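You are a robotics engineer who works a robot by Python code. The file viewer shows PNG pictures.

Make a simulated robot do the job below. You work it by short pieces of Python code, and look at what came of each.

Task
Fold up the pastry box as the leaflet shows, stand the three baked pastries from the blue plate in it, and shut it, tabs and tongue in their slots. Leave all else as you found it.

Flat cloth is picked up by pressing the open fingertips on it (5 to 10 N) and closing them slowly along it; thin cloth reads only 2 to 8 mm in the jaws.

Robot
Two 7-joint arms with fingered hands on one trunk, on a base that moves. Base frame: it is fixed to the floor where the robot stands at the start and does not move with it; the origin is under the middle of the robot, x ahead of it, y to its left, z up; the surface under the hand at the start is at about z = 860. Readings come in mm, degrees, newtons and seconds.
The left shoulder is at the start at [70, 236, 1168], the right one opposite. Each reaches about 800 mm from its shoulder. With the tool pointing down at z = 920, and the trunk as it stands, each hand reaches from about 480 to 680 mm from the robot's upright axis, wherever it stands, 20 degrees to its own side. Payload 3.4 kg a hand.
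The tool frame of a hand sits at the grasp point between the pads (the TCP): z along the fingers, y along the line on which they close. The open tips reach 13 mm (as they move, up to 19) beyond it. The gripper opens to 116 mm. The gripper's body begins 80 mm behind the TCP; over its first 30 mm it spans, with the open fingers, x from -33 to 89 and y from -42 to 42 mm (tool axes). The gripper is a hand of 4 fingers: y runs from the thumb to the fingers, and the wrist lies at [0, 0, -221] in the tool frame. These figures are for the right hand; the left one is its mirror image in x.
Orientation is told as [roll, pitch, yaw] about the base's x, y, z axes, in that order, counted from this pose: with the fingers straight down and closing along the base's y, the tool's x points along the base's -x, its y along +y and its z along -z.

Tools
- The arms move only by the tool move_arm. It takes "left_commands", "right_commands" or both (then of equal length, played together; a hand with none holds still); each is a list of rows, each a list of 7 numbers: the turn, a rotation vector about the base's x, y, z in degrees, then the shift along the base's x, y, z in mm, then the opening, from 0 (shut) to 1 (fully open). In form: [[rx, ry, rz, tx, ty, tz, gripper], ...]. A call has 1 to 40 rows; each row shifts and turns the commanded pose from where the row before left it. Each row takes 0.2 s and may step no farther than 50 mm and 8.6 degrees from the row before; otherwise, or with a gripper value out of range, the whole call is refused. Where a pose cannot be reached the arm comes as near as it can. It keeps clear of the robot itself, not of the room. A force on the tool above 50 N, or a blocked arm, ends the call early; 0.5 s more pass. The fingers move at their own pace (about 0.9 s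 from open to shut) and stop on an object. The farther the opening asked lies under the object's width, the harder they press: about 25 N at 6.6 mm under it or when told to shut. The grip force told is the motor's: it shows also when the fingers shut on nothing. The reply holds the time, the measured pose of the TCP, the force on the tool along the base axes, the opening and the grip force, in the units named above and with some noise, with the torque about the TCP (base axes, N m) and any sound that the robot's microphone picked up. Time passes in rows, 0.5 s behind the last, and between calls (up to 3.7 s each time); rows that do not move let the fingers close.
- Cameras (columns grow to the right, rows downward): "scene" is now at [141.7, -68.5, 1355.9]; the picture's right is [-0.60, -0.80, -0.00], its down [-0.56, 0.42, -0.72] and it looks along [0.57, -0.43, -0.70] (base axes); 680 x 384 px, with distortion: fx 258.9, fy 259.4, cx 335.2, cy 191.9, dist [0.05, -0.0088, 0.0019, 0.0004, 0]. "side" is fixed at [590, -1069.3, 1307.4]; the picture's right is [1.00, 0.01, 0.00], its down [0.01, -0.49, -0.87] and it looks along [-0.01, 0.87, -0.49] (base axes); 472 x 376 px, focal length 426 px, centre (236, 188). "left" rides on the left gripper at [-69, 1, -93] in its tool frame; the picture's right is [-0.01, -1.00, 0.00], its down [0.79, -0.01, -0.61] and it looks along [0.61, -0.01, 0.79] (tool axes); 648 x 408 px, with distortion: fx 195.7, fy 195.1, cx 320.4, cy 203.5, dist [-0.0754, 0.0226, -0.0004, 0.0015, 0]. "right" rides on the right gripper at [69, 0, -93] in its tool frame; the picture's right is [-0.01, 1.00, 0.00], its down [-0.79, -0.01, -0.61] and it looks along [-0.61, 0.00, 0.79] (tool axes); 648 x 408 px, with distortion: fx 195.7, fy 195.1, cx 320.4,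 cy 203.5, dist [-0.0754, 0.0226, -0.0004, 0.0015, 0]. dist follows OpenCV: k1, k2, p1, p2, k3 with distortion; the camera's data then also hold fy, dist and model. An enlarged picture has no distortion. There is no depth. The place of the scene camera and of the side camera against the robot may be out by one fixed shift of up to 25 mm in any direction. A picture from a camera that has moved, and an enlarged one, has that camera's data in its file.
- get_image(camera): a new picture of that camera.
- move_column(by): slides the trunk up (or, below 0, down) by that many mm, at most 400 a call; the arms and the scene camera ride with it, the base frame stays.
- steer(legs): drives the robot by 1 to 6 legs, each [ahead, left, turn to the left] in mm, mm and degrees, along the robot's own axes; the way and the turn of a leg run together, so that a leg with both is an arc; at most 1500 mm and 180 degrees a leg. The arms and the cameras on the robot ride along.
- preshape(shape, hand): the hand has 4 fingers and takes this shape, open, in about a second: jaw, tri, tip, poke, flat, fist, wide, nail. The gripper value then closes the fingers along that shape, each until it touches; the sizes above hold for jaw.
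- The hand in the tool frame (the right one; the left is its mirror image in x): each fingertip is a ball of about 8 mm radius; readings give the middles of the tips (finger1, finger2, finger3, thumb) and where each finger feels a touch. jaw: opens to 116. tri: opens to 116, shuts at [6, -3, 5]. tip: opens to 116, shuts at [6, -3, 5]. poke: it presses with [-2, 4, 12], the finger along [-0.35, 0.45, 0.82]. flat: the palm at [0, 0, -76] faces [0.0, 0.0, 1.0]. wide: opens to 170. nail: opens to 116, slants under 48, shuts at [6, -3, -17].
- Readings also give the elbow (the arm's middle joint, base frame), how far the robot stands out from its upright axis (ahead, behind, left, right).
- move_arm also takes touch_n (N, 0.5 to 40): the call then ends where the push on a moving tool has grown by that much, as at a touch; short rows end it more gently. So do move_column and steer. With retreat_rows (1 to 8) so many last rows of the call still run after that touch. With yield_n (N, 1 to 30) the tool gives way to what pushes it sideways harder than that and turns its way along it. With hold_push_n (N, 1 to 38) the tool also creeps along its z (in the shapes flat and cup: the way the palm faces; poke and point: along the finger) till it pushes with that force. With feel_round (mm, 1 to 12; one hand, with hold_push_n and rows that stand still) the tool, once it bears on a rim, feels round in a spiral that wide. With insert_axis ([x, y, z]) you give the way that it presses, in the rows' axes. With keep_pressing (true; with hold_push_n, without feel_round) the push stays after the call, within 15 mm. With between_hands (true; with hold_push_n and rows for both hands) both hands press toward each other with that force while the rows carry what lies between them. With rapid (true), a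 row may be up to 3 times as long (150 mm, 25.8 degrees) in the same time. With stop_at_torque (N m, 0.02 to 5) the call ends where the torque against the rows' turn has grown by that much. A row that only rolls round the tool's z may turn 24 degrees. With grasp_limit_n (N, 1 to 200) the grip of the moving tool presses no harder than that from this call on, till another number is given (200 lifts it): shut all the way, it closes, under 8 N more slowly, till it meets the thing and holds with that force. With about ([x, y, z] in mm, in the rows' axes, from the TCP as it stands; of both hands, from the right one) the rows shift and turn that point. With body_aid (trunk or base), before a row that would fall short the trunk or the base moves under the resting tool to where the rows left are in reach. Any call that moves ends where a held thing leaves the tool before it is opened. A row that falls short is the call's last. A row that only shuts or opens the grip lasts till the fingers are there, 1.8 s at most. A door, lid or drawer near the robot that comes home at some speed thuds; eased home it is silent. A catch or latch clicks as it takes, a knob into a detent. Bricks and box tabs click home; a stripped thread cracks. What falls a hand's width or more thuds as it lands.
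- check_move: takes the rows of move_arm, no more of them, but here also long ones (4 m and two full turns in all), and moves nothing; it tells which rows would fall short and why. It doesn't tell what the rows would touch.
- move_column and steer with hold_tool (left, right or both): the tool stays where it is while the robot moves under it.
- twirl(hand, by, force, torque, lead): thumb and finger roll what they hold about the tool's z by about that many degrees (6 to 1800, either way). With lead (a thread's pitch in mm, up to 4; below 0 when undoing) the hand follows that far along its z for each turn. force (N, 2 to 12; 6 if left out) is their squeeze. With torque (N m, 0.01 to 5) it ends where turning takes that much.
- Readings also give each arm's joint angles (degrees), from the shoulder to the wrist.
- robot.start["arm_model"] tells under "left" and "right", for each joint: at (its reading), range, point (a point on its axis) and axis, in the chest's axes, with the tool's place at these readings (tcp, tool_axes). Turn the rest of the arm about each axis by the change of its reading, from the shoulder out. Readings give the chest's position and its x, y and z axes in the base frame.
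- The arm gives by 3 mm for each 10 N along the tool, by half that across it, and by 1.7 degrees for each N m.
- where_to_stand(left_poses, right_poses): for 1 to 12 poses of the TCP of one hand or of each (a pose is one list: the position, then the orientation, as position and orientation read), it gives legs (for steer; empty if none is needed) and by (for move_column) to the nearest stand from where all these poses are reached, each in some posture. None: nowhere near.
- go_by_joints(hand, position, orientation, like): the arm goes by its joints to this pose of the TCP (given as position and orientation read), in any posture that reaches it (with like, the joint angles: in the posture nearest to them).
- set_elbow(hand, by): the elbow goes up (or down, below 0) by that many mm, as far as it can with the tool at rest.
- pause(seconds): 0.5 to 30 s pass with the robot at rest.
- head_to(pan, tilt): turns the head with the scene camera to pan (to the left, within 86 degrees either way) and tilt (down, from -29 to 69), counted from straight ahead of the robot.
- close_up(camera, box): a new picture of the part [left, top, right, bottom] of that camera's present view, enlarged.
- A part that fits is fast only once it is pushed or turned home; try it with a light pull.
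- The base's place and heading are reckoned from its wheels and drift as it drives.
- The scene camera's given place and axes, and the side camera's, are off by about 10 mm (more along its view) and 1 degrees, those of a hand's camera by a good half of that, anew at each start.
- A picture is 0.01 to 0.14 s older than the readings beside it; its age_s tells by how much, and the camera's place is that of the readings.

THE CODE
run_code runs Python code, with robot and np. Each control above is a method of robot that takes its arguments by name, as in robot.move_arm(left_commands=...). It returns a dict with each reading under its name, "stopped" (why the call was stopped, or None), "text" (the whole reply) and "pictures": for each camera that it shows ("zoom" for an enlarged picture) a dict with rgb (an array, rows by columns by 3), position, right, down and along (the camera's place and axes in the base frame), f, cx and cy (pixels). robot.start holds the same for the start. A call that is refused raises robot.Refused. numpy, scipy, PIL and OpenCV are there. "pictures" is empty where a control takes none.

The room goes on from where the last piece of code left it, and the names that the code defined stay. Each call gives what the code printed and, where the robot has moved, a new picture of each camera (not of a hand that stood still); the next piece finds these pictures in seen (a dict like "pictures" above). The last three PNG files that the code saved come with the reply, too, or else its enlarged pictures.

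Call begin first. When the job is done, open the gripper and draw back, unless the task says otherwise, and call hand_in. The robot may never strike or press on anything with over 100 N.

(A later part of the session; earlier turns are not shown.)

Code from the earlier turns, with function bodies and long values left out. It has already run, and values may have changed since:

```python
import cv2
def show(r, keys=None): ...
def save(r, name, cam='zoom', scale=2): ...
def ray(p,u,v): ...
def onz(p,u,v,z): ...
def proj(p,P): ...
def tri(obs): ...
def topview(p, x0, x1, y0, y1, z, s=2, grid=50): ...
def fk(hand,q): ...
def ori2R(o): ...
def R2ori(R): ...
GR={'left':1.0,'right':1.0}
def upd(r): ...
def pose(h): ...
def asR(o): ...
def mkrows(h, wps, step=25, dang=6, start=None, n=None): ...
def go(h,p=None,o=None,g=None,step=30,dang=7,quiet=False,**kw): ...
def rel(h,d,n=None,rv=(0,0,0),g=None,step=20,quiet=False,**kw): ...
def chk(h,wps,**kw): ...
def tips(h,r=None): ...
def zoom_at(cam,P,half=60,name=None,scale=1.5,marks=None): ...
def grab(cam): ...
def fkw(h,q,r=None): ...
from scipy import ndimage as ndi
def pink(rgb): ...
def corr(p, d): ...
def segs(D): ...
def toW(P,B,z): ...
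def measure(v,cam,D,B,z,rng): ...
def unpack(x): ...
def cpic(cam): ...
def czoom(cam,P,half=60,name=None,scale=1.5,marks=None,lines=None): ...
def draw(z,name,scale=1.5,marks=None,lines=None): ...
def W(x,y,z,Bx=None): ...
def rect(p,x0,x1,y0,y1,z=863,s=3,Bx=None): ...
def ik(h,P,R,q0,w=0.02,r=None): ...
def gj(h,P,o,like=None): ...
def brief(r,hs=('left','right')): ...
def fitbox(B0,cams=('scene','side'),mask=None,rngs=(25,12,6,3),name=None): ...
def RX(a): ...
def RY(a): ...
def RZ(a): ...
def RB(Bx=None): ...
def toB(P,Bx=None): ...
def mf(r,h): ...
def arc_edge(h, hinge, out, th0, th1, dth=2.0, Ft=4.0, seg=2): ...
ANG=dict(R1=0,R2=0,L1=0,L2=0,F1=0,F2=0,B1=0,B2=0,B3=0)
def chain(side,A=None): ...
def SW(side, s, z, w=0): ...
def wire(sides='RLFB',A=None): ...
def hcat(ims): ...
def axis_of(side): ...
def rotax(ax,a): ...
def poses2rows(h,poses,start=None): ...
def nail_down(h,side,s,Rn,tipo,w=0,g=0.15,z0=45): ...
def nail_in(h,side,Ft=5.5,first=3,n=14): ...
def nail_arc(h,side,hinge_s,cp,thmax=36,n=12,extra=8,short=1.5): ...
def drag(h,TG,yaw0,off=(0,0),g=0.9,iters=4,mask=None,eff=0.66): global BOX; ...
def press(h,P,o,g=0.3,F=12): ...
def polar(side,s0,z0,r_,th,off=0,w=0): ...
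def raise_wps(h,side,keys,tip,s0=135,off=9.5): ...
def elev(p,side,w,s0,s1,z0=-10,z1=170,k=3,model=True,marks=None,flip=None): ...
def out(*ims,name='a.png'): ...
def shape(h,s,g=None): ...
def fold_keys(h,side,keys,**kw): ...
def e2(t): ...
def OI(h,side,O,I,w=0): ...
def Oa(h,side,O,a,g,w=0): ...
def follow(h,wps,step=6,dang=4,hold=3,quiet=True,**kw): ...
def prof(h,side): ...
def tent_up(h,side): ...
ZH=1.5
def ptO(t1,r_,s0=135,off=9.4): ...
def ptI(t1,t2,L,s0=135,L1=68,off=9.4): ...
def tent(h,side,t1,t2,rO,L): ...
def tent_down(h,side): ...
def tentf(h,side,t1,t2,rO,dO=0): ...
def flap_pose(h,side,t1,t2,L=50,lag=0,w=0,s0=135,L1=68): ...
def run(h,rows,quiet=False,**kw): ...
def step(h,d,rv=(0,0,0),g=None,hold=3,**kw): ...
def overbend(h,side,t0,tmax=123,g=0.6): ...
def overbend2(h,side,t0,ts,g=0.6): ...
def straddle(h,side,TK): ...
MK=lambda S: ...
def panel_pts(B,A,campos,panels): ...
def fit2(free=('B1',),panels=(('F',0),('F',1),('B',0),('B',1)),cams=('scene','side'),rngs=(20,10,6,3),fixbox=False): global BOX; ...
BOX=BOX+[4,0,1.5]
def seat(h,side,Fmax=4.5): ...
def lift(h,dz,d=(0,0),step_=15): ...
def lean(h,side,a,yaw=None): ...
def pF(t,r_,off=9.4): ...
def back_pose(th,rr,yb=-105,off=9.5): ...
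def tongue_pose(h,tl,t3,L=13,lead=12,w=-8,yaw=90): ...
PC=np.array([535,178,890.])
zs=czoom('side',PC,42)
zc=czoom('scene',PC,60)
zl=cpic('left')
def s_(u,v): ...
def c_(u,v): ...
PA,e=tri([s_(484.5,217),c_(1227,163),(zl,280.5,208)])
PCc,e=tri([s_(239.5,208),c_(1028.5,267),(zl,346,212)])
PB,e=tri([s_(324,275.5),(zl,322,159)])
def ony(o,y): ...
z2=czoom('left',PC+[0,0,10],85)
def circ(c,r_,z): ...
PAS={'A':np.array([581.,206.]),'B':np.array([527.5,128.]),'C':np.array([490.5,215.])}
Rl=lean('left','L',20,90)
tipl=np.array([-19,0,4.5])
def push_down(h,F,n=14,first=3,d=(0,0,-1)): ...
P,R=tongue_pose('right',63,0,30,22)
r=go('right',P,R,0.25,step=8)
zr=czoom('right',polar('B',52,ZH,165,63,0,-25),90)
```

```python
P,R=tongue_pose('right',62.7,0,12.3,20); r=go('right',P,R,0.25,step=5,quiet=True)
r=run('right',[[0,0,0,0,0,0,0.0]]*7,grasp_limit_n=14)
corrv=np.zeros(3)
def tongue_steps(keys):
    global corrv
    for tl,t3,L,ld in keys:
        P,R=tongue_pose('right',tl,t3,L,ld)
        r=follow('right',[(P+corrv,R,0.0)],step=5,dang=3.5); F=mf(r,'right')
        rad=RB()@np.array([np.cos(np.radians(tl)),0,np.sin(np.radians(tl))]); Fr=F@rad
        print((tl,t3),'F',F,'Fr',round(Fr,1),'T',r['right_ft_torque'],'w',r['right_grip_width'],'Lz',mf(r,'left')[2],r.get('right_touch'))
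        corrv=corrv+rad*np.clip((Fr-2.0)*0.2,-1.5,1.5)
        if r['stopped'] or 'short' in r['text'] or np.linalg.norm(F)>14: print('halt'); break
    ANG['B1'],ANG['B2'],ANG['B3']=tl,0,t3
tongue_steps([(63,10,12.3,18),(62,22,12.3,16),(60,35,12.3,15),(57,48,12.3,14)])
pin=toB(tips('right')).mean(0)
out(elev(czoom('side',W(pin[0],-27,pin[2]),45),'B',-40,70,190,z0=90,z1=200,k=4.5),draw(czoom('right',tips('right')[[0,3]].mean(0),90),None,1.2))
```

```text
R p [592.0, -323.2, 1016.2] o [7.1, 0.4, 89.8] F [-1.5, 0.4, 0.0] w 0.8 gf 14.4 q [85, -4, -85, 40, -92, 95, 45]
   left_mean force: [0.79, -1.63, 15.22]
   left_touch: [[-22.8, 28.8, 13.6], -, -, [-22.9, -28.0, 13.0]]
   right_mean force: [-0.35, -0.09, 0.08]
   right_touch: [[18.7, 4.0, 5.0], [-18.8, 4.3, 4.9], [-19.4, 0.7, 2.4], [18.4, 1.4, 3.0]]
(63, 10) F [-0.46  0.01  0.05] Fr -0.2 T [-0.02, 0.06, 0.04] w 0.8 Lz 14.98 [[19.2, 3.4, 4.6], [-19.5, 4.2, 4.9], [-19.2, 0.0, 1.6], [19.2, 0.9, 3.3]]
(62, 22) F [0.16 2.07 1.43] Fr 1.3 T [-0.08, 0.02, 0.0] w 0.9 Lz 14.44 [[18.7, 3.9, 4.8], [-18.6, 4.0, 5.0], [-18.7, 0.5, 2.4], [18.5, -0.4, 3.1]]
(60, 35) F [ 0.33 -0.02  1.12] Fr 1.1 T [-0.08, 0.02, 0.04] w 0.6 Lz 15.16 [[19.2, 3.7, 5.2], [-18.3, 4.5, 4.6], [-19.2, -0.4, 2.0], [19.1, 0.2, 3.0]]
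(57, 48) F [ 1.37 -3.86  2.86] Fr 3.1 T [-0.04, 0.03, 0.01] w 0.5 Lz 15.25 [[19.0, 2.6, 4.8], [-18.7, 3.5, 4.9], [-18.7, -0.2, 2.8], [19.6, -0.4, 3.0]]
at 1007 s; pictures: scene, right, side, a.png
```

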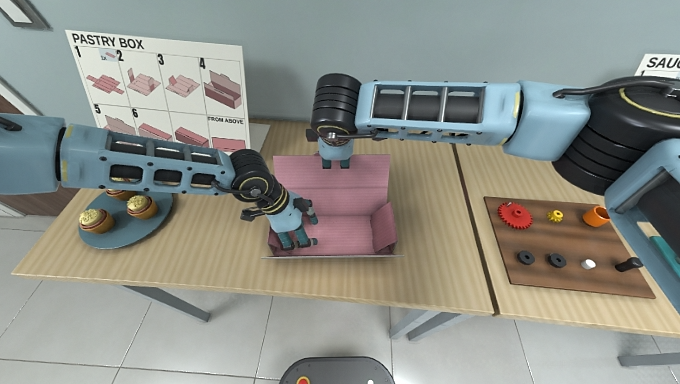

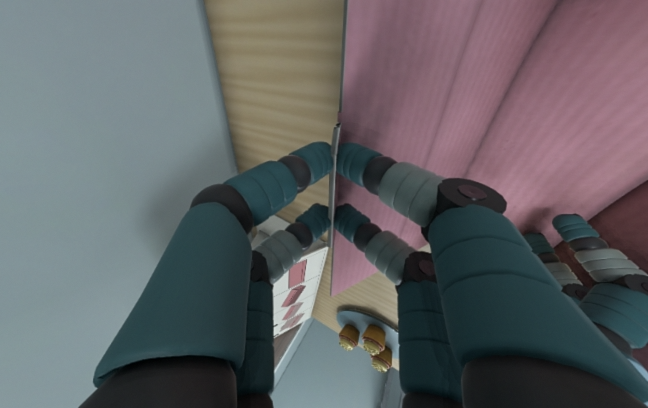

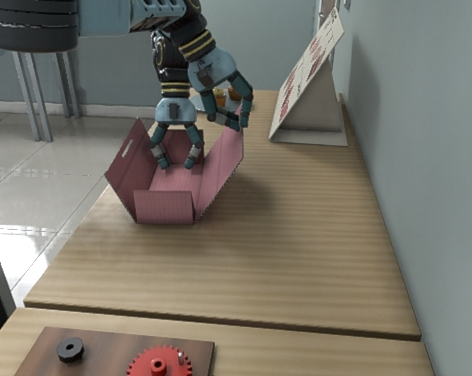

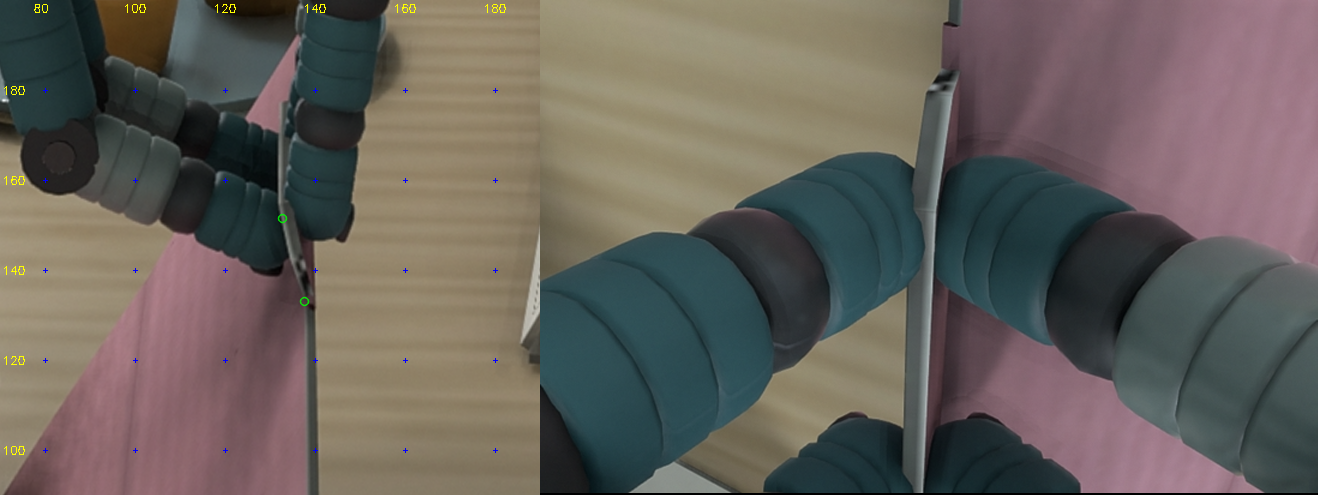

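```python
tongue_steps([(54,60,12.3,13),(51,72,12.3,13),(48,83,12.5,12),(45,93,13,11),(42,102,14,10)])
pin=toB(tips('right')).mean(0)
out(elev(czoom('side',W(pin[0],-27,pin[2]),50),'B',-40,80,200,z0=60,z1=170,k=4.5),draw(czoom('right',tips('right')[[0,3]].mean(0),90),None,1.2))
```

```text
(54, 60) F [ 2.31 -2.16  4.37] Fr 4.9 T [0.0, -0.01, 0.03] w 0.2 Lz 13.59 [[18.6, 3.1, 4.5], [-19.3, 3.0, 4.1], [-19.1, -0.5, 3.8], [19.1, -0.2, 3.0]]
(51, 72) F [ 2.78 -0.73  3.65] Fr 4.6 T [0.0, 0.0, 0.03] w 0.2 Lz 14.09 [[19.6, 3.3, 4.5], [-18.4, 3.0, 4.7], [-18.1, -0.1, 3.0], [19.8, -0.4, 2.5]]
(48, 83) F [2.15 1.07 3.19] Fr 3.8 T [-0.04, 0.0, 0.0] w 0.2 Lz 15.61 [[19.4, 1.7, 3.7], [-19.5, 3.3, 3.9], [-19.2, 1.0, 3.0], [18.8, 0.2, 3.1]]
(45, 93) F [0.52 1.78 1.42] Fr 1.4 T [-0.01, 0.05, -0.03] w 0.2 Lz 13.52 [[18.6, 2.5, 3.8], [-18.7, 3.7, 4.0], [-19.3, -0.2, 2.3], [18.6, -0.2, 2.6]]
(42, 102) F [-1.33  1.44 -0.15] Fr -1.1 T [-0.04, 0.12, 0.0] w 0.2 Lz 13.61 [[19.5, 3.2, 3.6], [-18.9, 3.0, 4.6], [-19.3, -0.3, 3.8], [19.2, -0.2, 3.1]]
at 1014 s; pictures: scene, right, side, a.png
```

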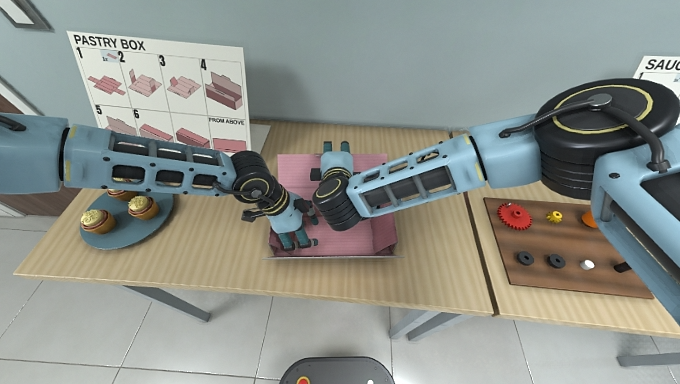

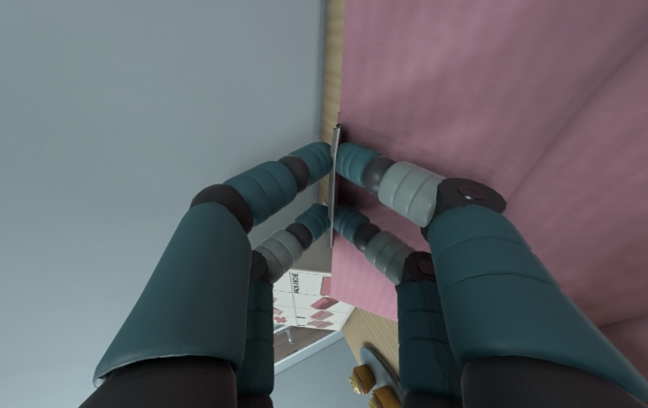

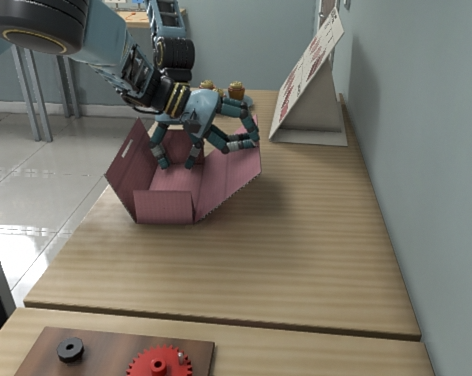

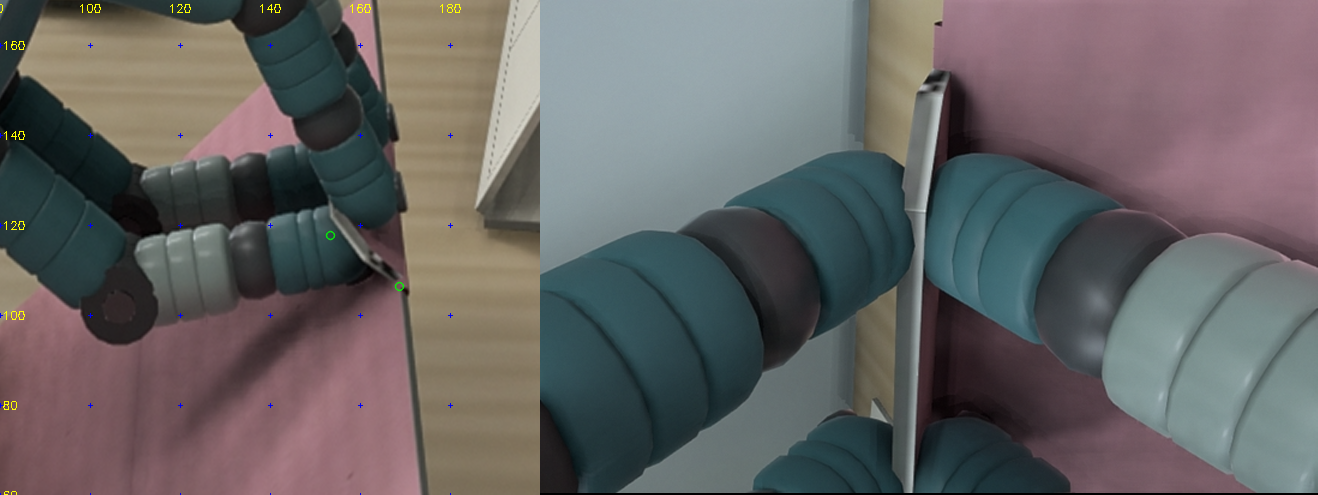

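```python
tongue_steps([(40,109,15,9),(38,115,16.3,8),(36,121,17.8,7)])
pin=toB(tips('right')).mean(0)
out(elev(czoom('side',W(pin[0],-27,pin[2]),50),'B',-40,80,200,z0=50,z1=160,k=4.5),draw(czoom('right',tips('right')[[0,3]].mean(0),90),None,1.2))
```

```text
(40, 109) F [-1.02  1.59 -0.01] Fr -0.8 T [0.07, 0.08, 0.0] w 0.3 Lz 14.44 [[19.3, 2.5, 3.7], [-19.9, 3.2, 4.2], [-18.8, -0.7, 3.1], [18.7, 0.1, 3.3]]
(38, 115) F [2.61 0.63 2.23] Fr 3.4 T [0.03, 0.01, 0.07] w 0.2 Lz 15.79 [[18.6, 2.2, 4.7], [-19.4, 3.6, 5.1], [-18.3, -1.2, 2.7], [18.8, -0.5, 3.5]]
(36, 121) F [ 4.85 -0.21  4.26] Fr 6.4 T [-0.03, -0.02, -0.04] w 0.0 Lz 14.92 [[18.6, 3.3, 5.0], [-18.0, 4.4, 5.3], [-19.1, -1.2, 3.3], [19.7, -0.5, 2.8]]
at 1017 s; pictures: scene, right, side, a.png
```

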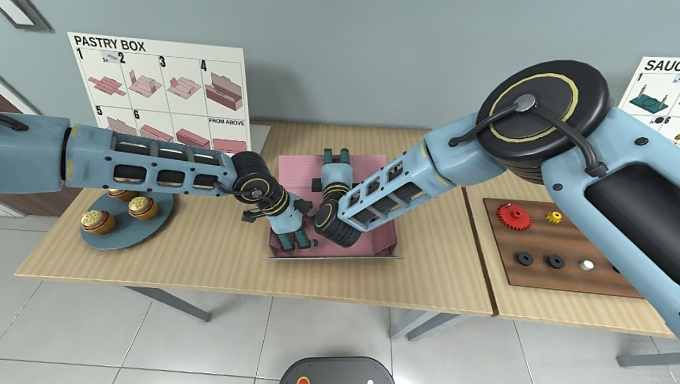

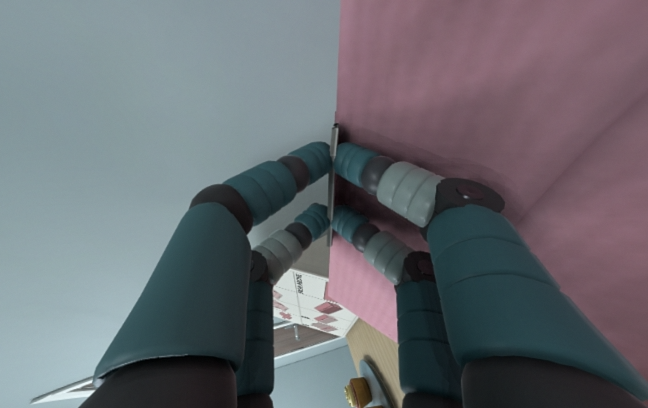

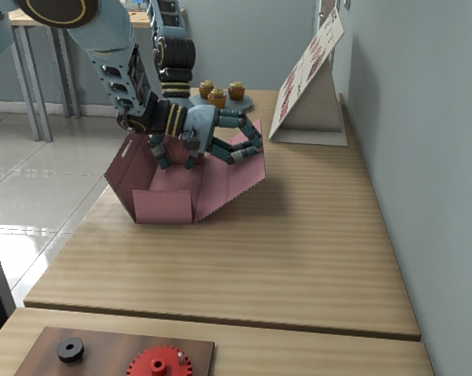

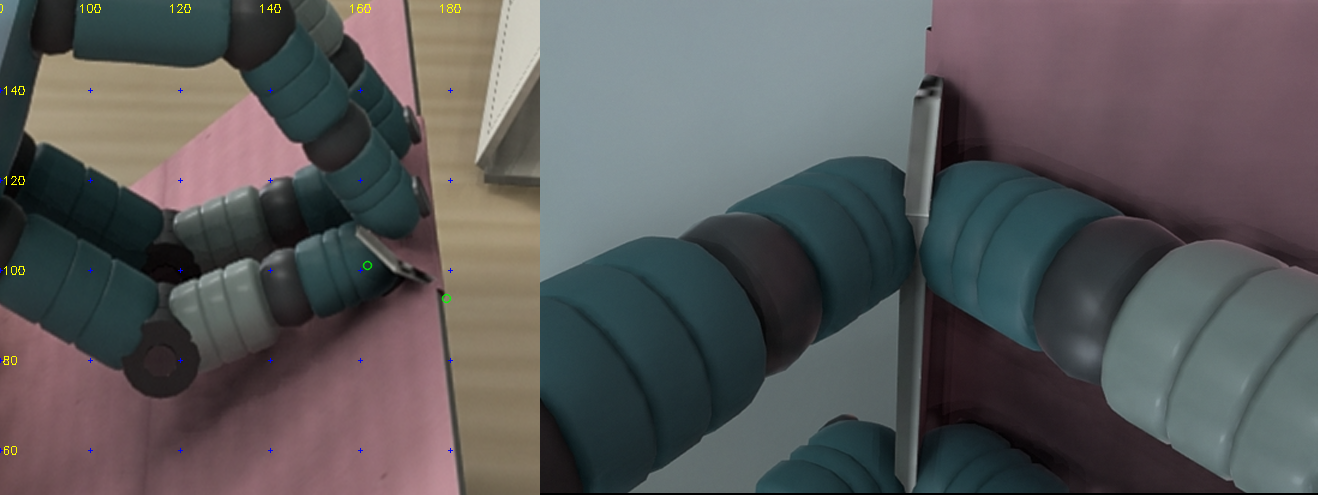

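```python
tongue_steps([(42,103,15,5),(48,92,14,0)])
r=run('right',[[0,0,0,0,0,0,g] for g in(0.06,0.1,0.12,0.12)],quiet=True)
p,R=pose('right'); r=go('right',p-R[:,2]*30,R,step=5,quiet=True)
r=go('right',W(40,-120,260),RB()@ori2R([0,0,120]),0.3,quiet=True)
r=go('right',W(0,-260,210),lean('right','R',25),quiet=True)
ANG['B1'],ANG['B2'],ANG['B3']=50,0,88
Vs=fit2(free=('B1','B2'),rngs=(15,8,4,3))
C,T=chain('B')
out(elev(czoom('side',W(C[2,0],-40,C[2,1]),30),'B',-40,C[2,0]-45,C[2,0]+25,z0=C[2,1]-30,z1=C[2,1]+40,k=7),draw(Vs[0]['pic'],None,1.2,lines=wire('FB')))
```

```text
(42, 103) F [ 2.79 -0.54  3.36] Fr 4.3 T [-0.03, -0.02, -0.02] w 0.3 Lz 15.28 [[18.6, 2.9, 2.7], [-18.4, 3.4, 4.4], [-19.4, -0.2, 3.9], [19.6, 0.5, 4.2]]
(48, 92) F [ 1.92 -1.93  2.43] Fr 3.1 T [-0.04, -0.08, -0.05] w 0.3 Lz 13.99 [[18.8, 3.2, 3.0], [-19.2, 3.3, 3.3], [-19.0, -1.1, 4.2], [18.4, -0.1, 3.7]]
box [ 461.8 -314.1   -0. ] {'B1': 48.0, 'B2': 1.5} n 91 med 0.39
at 1029 s; pictures: scene, right, side, a.png
```

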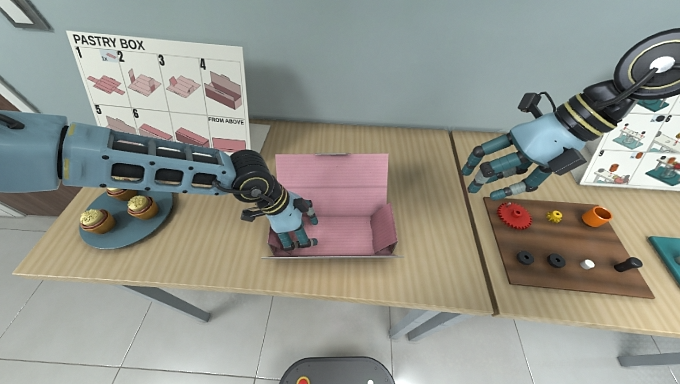

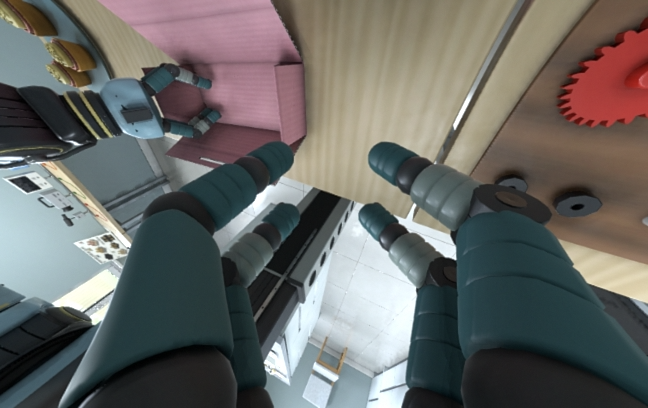

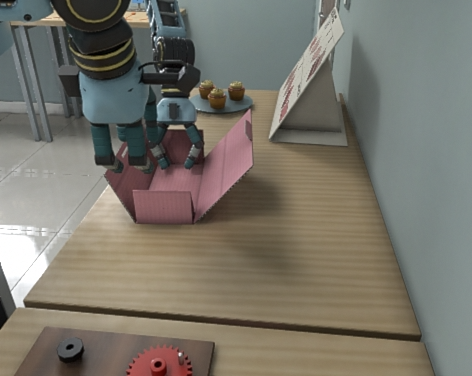

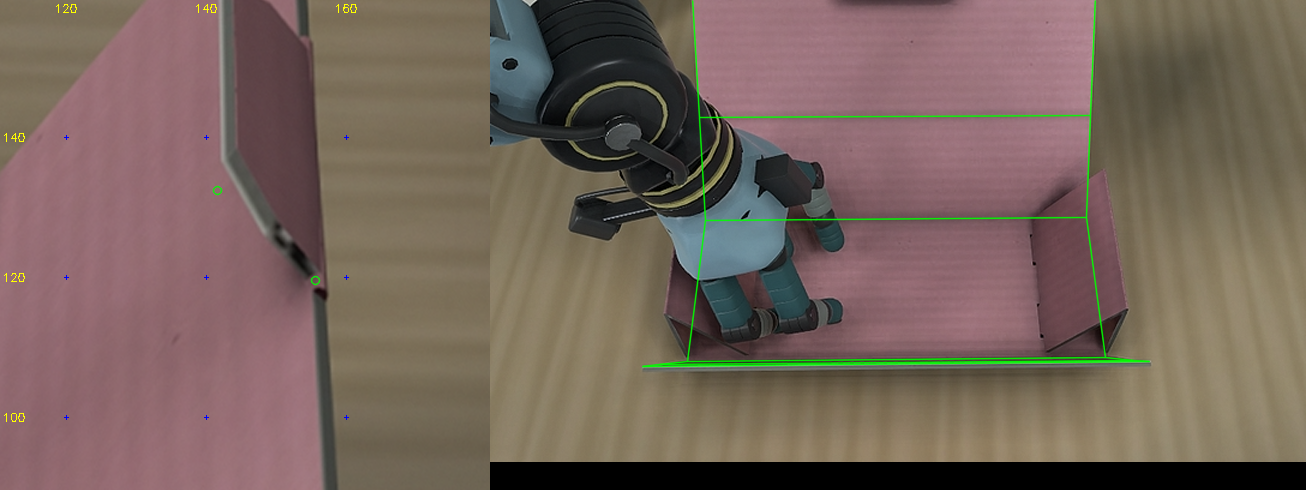

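```python
ANG['B3']=83
p,R=pose('left'); r=go('left',p+[0,0,12],R,step=4,quiet=True)
r=go('left',W(-10,20,70),[0,0,90+BOX[2]],0.3,step=10,quiet=True)
r=press('left',W(-10,12,0),[0,0,90+BOX[2]],g=0.3,F=18)
r=follow('right',[back_pose(48,95,-185,18)],step=25,dang=7,hold=0)
r=follow('right',[back_pose(48,95,-107,18)],step=8,hold=2); print(mf(r,'right'))
for ths in([50,58,66],[75,85],[89],[91.5],[93]):
    r=follow('right',[back_pose(th,95,-107) for th in ths]); F=mf(r,'right'); print(ths[-1],toB(tips('right'))[1].round(1),F)
    if np.linalg.norm(F)>3.2 and ths[-1]>=89: break
r=follow('right',[back_pose(th,95,-107) for th in (85,72,58)],hold=0)
r=follow('right',[back_pose(58,95,-185,14)],step=10,hold=0)
r=go('right',W(-20,-280,210),lean('right','R',25),quiet=True)
r=lift('left',170)
r=go('left',W(-40,240,200),[0,0,45],quiet=True)
ANG['B1']=63
Vs=fit2(free=('B1','F1'),rngs=(12,6,3))
out(draw(Vs[0]['pic'],None,1.2),draw(Vs[1]['pic'],None,1.2,lines=wire('FB')))
```

```text
L p [450.9, -301.9, 876.5] o [-0.2, 0.1, 90.0] F [0.0, 2.4, 18.2] w 34.1 gf 0.2 q [96, 11, -126, 95, -87, 54, 81]
   left_mean force: [0.02, 1.32, 15.74]
   left_still pressing with: 18
   left_touch: [[-17.8, 26.7, 13.9], [18.1, 27.0, 13.4], -, [-19.7, -27.0, 14.5]]
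   right_mean force: [0.01, -0.05, 0.07]
[-0.08  0.08 -0.08]
66 [ 100.1 -107.    84.8] [ 0.63 -0.1  -0.34]
85 [  71.7 -107.7   95.3] [1.18 0.3  0.  ]
89 [  63.  -107.9   97.2] [1.49 0.31 0.14]
91.5 [  58.  -105.7   95.6] [ 1.59 -0.82  0.43]
93 [  57.7 -107.8   95. ] [2.41 0.71 0.51]
box [ 461.7 -314.6    0. ] {'B1': 63.6, 'F1': 67.1} n 115 med 0.43
at 1065 s; pictures: scene, right, left, side, a.png
```

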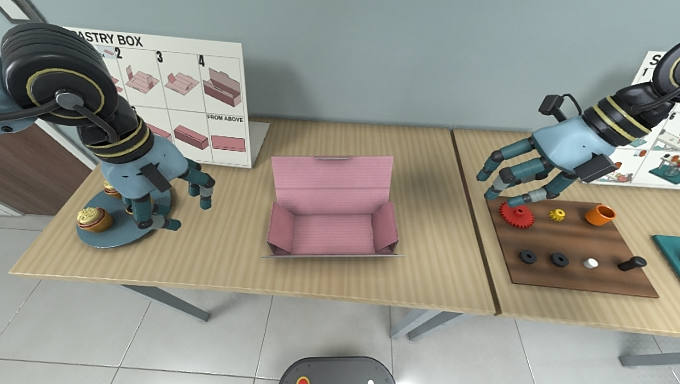

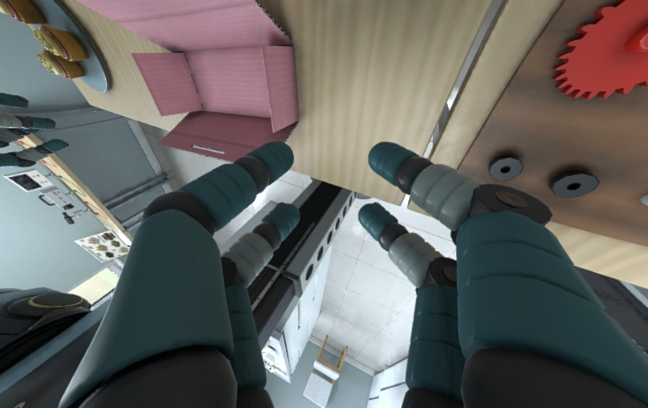

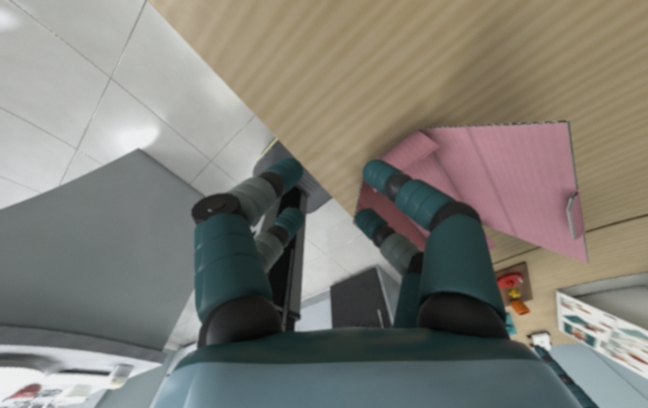

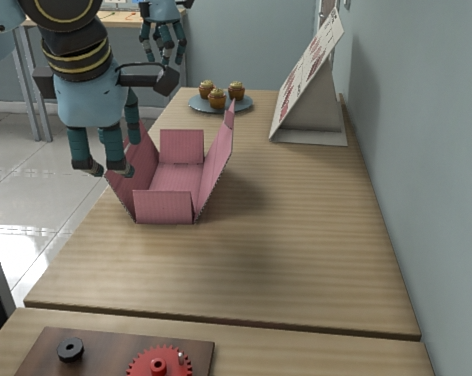

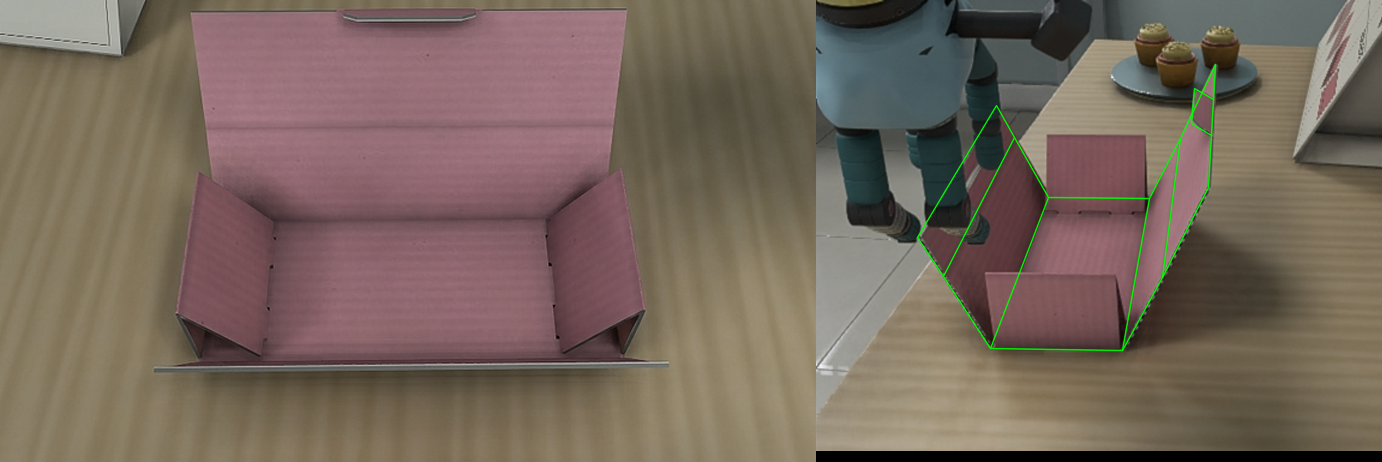

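```python
r=upd(robot.move_column(by=-70)); print(r['chest position'])
r=upd(robot.head_to(pan=25,tilt=48))
def find_pastry(c0,name=None):
    z=czoom('left',[c0[0],c0[1],905],80); im=z['rgb'].astype(float)
    # the cup is orange; fit the outline of a cone frustum to it
    R_,G_,B_=im[...,0],im[...,1],im[...,2]
    warm=ndi.gaussian_filter(((R_-B_)/(R_+G_+B_+30)>0.08).astype(float),1.0)
    def mask(c):
        pts=np.vstack([circ(c,26.3,905.3),circ(c,21.5,874.5),circ(c,18,921)]); u=proj(z,pts)
        m=np.zeros(im.shape[:2],np.uint8); cv2.fillConvexPoly(m,np.round(cv2.convexHull(u.astype(np.float32))*16).astype(np.int32),255,cv2.LINE_AA,4); return m/255.
    best=None
    for st,rg in((2,10),(0.5,2)):
        cc=np.array(c0,float) if best is None else best[1]; best=None
        for dx in np.arange(-rg,rg+.01,st):
            for dy in np.arange(-rg,rg+.01,st):
                c=cc+[dx,dy]; m=mask(c); s=(m*(2*warm-1)).sum()/m.sum()
                if best is None or s>best[0]: best=(s,c)
    c=best[1]; print('pastry',c,round(best[0],3))
    return c,draw(z,None,1.1,lines=[circ(c,26.3,905.3),circ(c,21.5,874.5)])
c=PAS['B']
r=go('left',[c[0],c[1],1020],[0,0,60],0.6,quiet=True)
r=go('left',[c[0],c[1],960],[0,0,60],0.6); r=upd(robot.pause(seconds=.5))
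c,im=find_pastry(c); out(im)
```

```text
[41.7, -325.0, 1184.8]
L p [527.4, 129.9, 959.8] o [0.3, -0.1, 59.7] F [0.5, -0.8, 0.0] w 69.3 gf 0.1 q [116, 68, -125, 84, -80, 81, -19]
pastry [527.  132.5] 0.981
at 1072 s; pictures: scene, right, left, side, a.png
```

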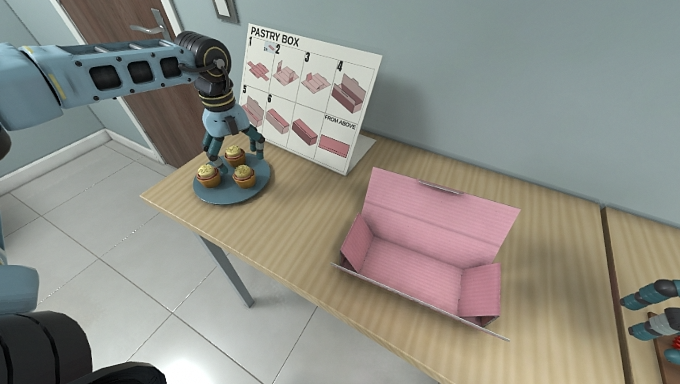

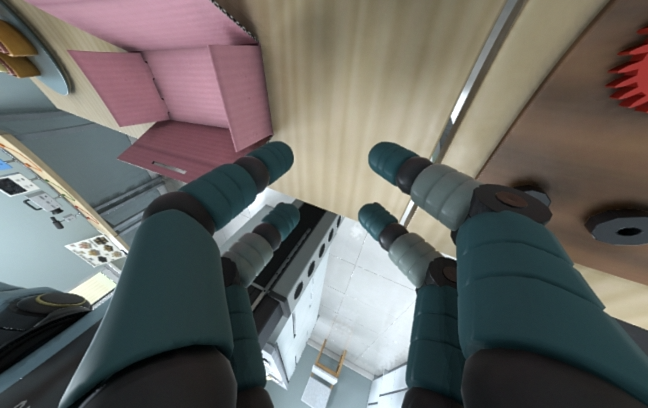

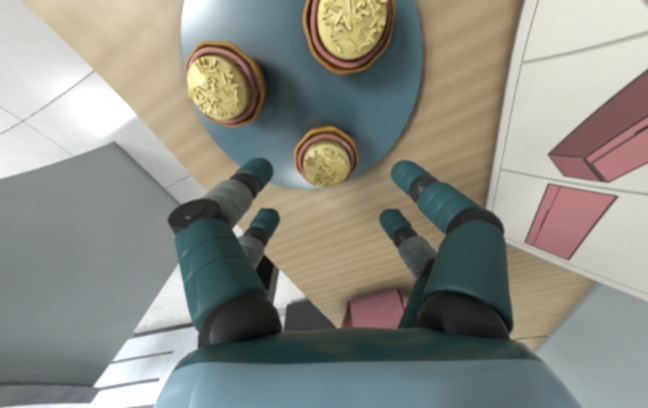

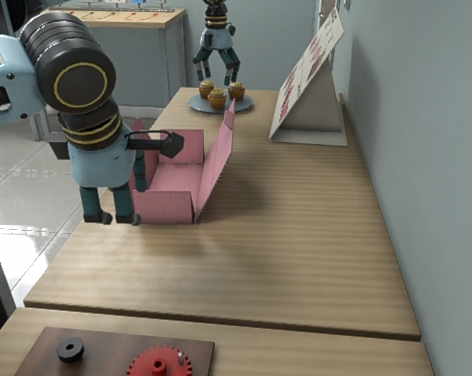

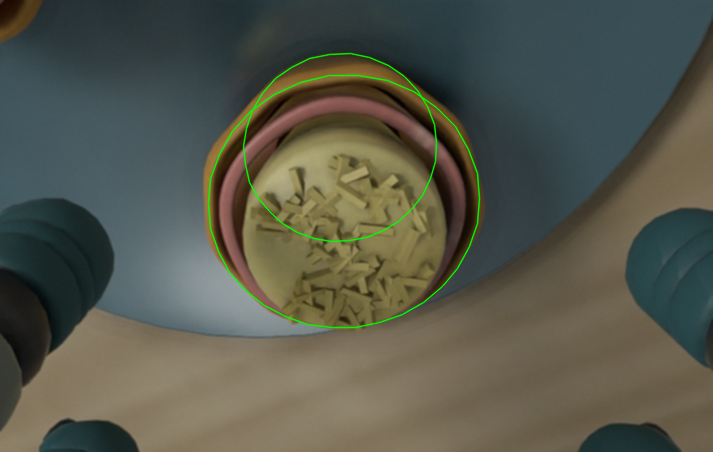

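```python
def pick(c,yaw):
    go('left',[c[0],c[1],935],[0,0,yaw],0.58,step=10,quiet=True)
    r=go('left',[c[0],c[1],899],[0,0,yaw],0.58,step=6,touch_n=3,quiet=True)
    if r['stopped']: return r
    r=run('left',[[0,0,0,0,0,0,0.0]]+[[0,0,0,0,0,0,0.0]]*5,grasp_limit_n=6)
    r=rel('left',[0,0,20],n=5,quiet=True)
    r=run('left',[[0,0,0,0,0,0,0.0]]*8)
    return r
r=pick(c,60)
out(draw(czoom('left',pose('left')[0],120),None,1.0),draw(czoom('scene',pose('left')[0],60),None,1.05))
```

```text
L p [526.9, 131.0, 898.6] o [-0.1, -0.1, 60.3] F [-0.4, -0.3, 0.3] w 30.2 gf 4.6 q [108, 68, -126, 82, -80, 72, -19]
   left_mean force: [-0.07, -0.03, -0.2]
   left_touch: [[-14.5, 18.9, 2.9], [16.4, 18.3, 2.8], [14.5, -17.4, 2.9], [-16.0, -16.4, 3.2]]
   right_mean force: [0.09, 0.05, 0.1]
L p [527.9, 131.5, 918.4] o [-0.1, -0.1, 60.3] F [-0.1, -0.6, 0.0] w 28.9 gf 5.9 q [110, 68, -125, 83, -81, 75, -19]
   left_mean force: [-0.17, 0.03, -0.49]
   left_touch: [[-14.6, 17.2, 3.6], [16.5, 16.1, 2.5], [14.7, -15.3, 3.2], [-16.3, -14.9, 2.8]]
   right_mean force: [-0.28, 0.06, 0.13]
at 1081 s; pictures: scene, left, side, a.png
```

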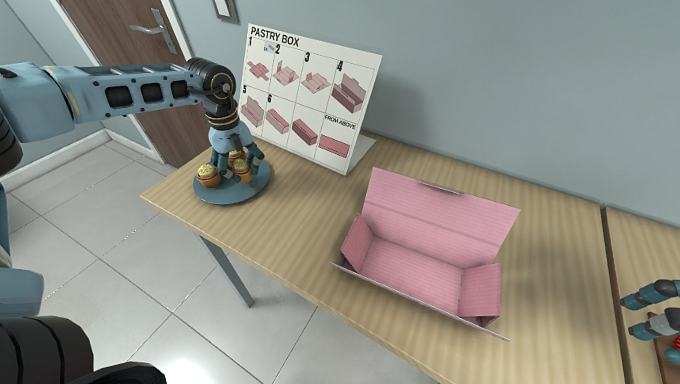

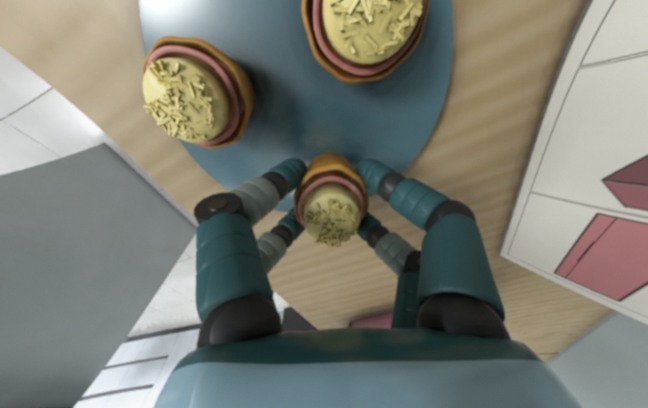

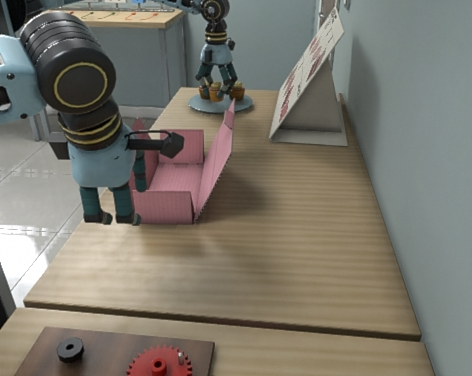

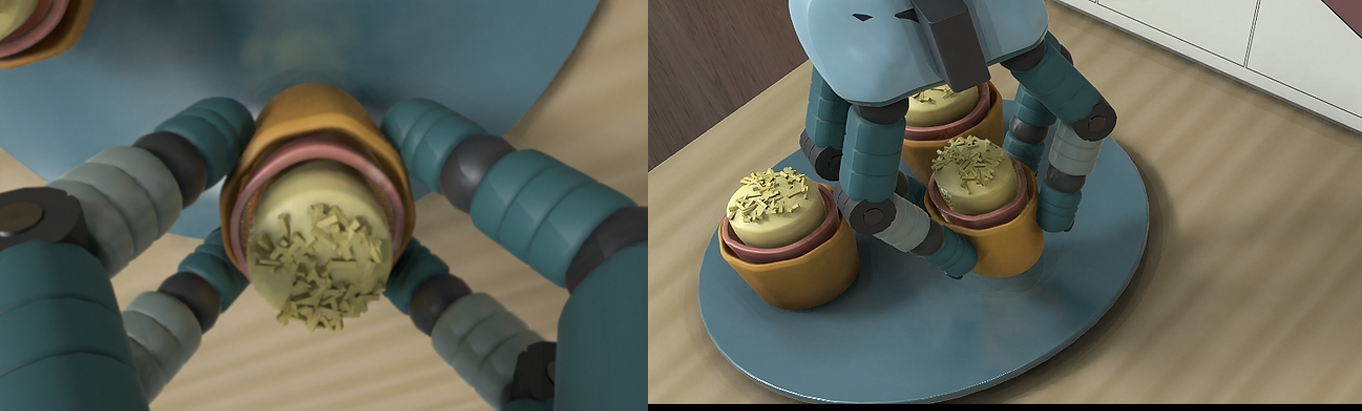

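```python
r=rel('left',[0,0,-12],n=3,quiet=True)
r=run('left',[[0,0,0,0,0,0,0.0]]*10,grasp_limit_n=2.5)
r=upd(robot.pause(seconds=2)); brief(r,['left'])
out(draw(czoom('left',pose('left')[0],120),None,1.0),draw(czoom('scene',pose('left')[0],60),None,1.05))
```

```text
L p [527.9, 132.8, 907.2] o [-0.1, -0.1, 60.3] F [-1.2, 0.6, -0.7] w 29.8 gf 3.2 q [109, 68, -125, 82, -81, 73, -19]
   left_mean force: [0.1, 0.08, -0.5]
   left_touch: [[-14.8, 17.5, 3.0], [16.2, 16.7, 2.4], [15.0, -15.7, 3.2], [-15.9, -17.1, 3.0]]
   right_mean force: [0.07, 0.07, 0.05]
L p [527.9, 132.8, 907.2] o [-0.1, -0.1, 60.3] F [-0.4, 0.5, -0.9] w 29.8 gf 2.1 q [109, 68, -125, 82, -81, 73, -19]
   left_mean force: [-0.12, -0.23, -0.36]
   left_touch: [[-15.2, 18.1, 3.7], [16.5, 17.3, 2.8], [16.1, -16.8, 2.9], [-16.5, -17.5, 3.0]]
   right_mean force: [-0.06, -0.06, -0.01]
at 1086 s; pictures: scene, left, side, a.png
```

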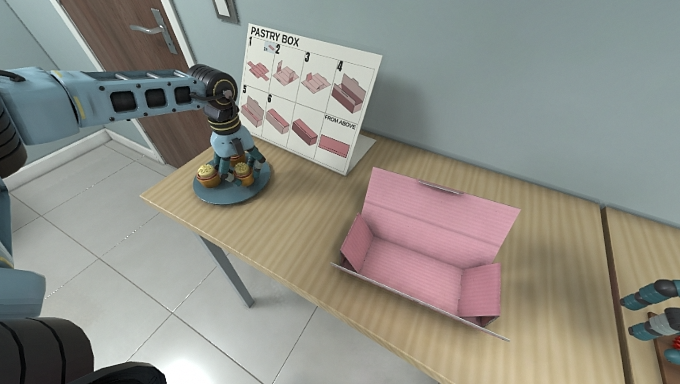

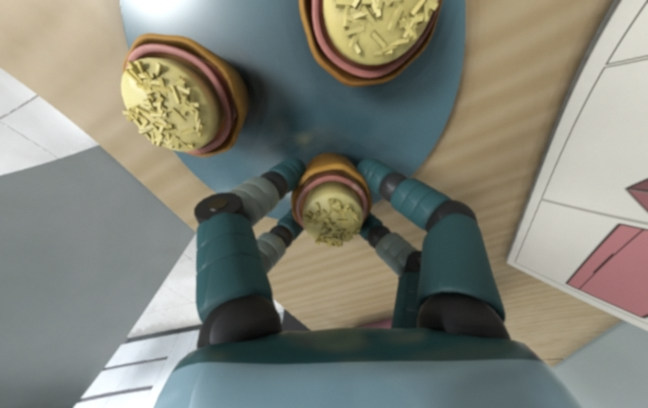

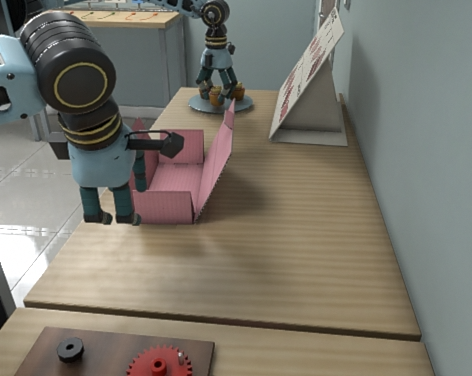

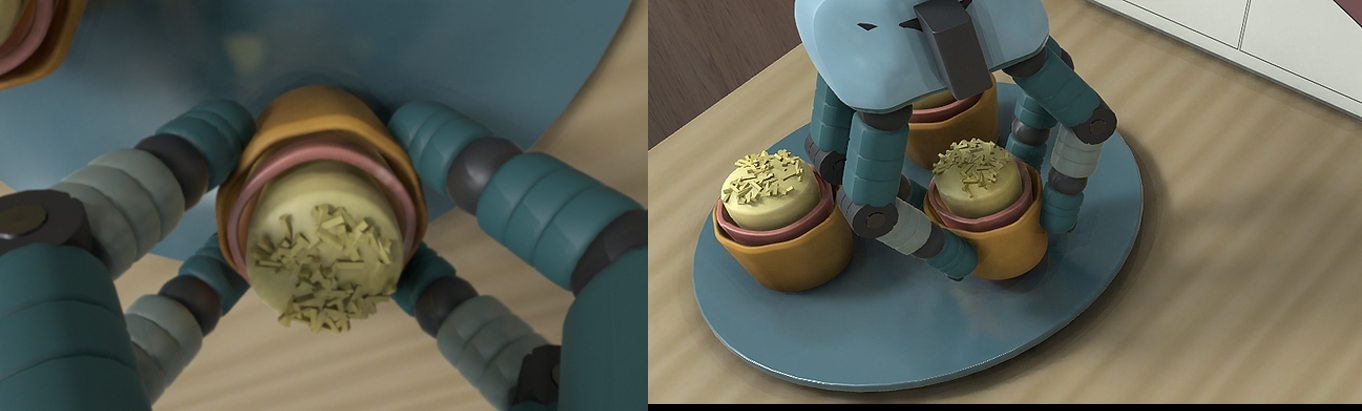

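```python
print(BOX, GR)
r=upd(robot.pause(seconds=0.6)); brief(r)
r=go('right',W(-30,-330,190),lean('right','R',25),quiet=True)
r=rel('left',[0,0,90],n=12,quiet=True)
r=upd(robot.head_to(pan=0,tilt=53))
def carry(yb):
    r=go('left',W(0,230,140),[0,0,90+BOX[2]],step=14,dang=4,quiet=True)
    if r['stopped']: return r
    r=go('left',W(2,yb,135),[0,0,90+BOX[2]],step=14,dang=4,quiet=True)
    if r['stopped']: return r
    r=go('left',W(2,yb,50),[0,0,90+BOX[2]],step=8,quiet=True)
    r=run('left',[[0,0,0,0,0,0,0.0]]*4)
    return r
r=carry(-62)
out(draw(czoom('left',pose('left')[0],150),None,1.0),draw(czoom('scene',W(0,0,40),100),None,1.05))
```

```text
[ 461.70522769 -314.60508707    0.01252365] {'left': 0.0, 'right': 0.3}
L p [527.9, 132.8, 907.2] o [-0.1, -0.1, 60.3] F [-0.3, 0.0, -0.7] w 29.8 gf 2.6 q [109, 68, -125, 82, -81, 73, -19]
R p [444.2, -592.4, 999.1] o [-25.2, -0.3, 179.7] F [0.0, 0.3, 0.0] w 32.1 gf 0.0 q [67, 82, -63, 116, -70, 81, -57]
   left_mean force: [-0.4, 0.24, -0.19]
   left_touch: [[-16.0, 17.4, 3.3], [15.3, 16.3, 3.3], [15.2, -17.4, 3.6], [-15.9, -15.8, 3.0]]
   right_mean force: [0.09, -0.11, -0.03]
L p [462.2, -377.5, 909.5] o [0.0, 0.1, 90.0] F [-0.8, 0.0, -1.0] w 29.7 gf 2.9 q [104, 3, -114, 88, -74, 68, 79]
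   left_mean force: [0.13, 0.13, -0.61]
   left_touch: [[-15.0, 17.8, 3.5], [16.9, 17.8, 4.2], [15.1, -17.5, 2.6], [-16.4, -17.6, 3.4]]
   right_mean force: [0.08, 0.1, 0.03]
at 1106 s; pictures: scene, right, left, side, a.png
```

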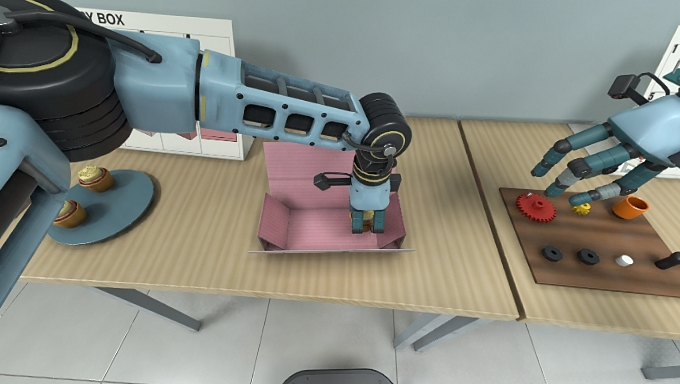

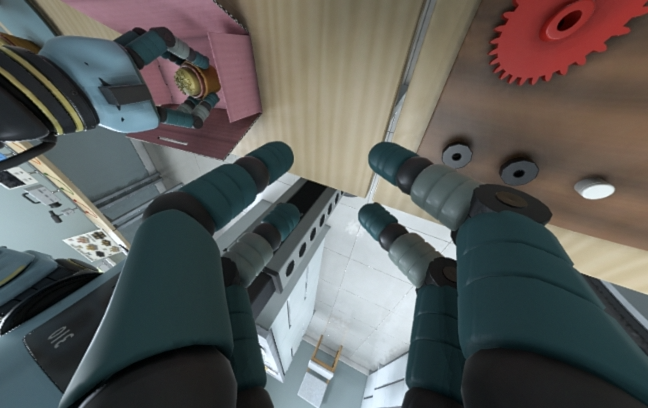

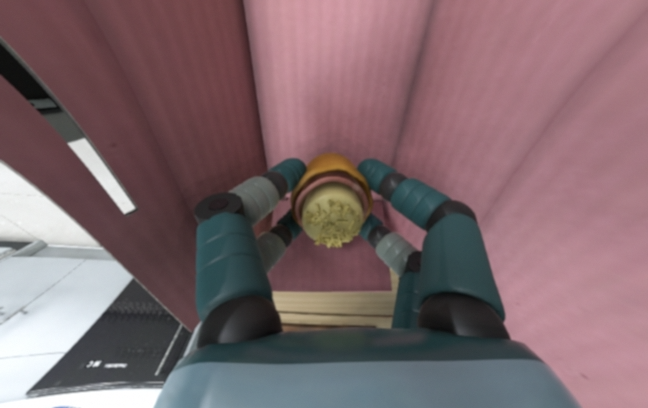

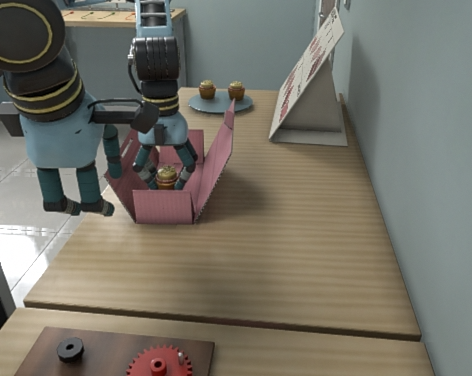

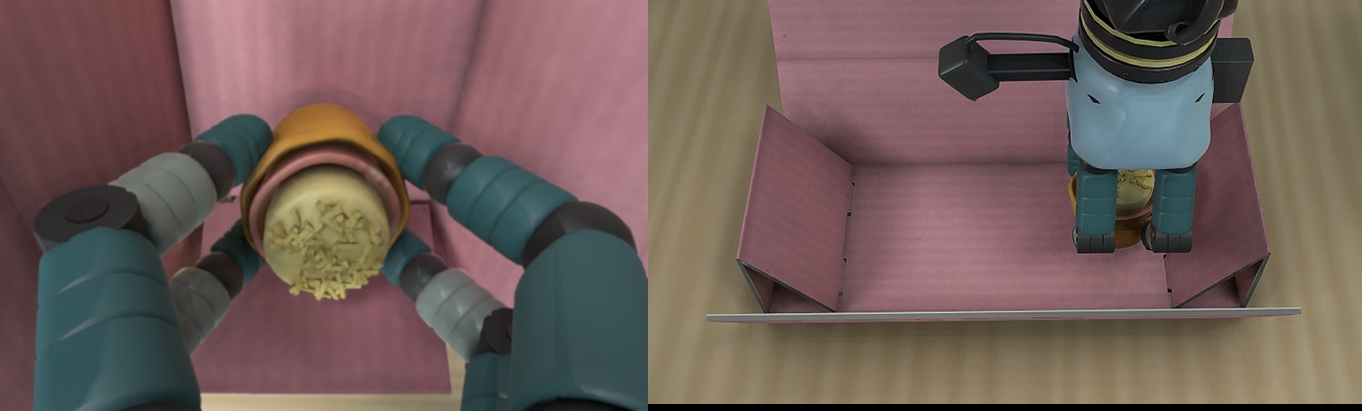

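```python
def place(yb):
    r=go('left',W(2,yb,36),[0,0,90+BOX[2]],step=4,quiet=True)
    for i in range(12):
        r=step('left',[0,0,-1.5],hold=4); F=mf(r,'left'); print(r['left_position'][2],F[2],end=' | ')
        if F[2]>0.5: break
    print()
    r=run('left',[[0,0,0,0,0,0,g] for g in (0.3,0.36,0.42,0.48,0.5,0.5,0.5)],quiet=True); print(r['left_grip_width'],r.get('left_touch'))
    lift('left',110,step_=10)
place(-62)
r=go('left',W(0,240,160),[0,0,60],0.58,quiet=True)
out(draw(czoom('scene',W(0,0,30),85),None,1.4))
```

```text
895.4 -0.67 | 893.4 -0.57 | 892.0 -0.49 | 889.1 -0.81 | 888.7 0.46 | 887.1 1.2 | 
56.9 None
at 1125 s; pictures: scene, left, side, a.png
```

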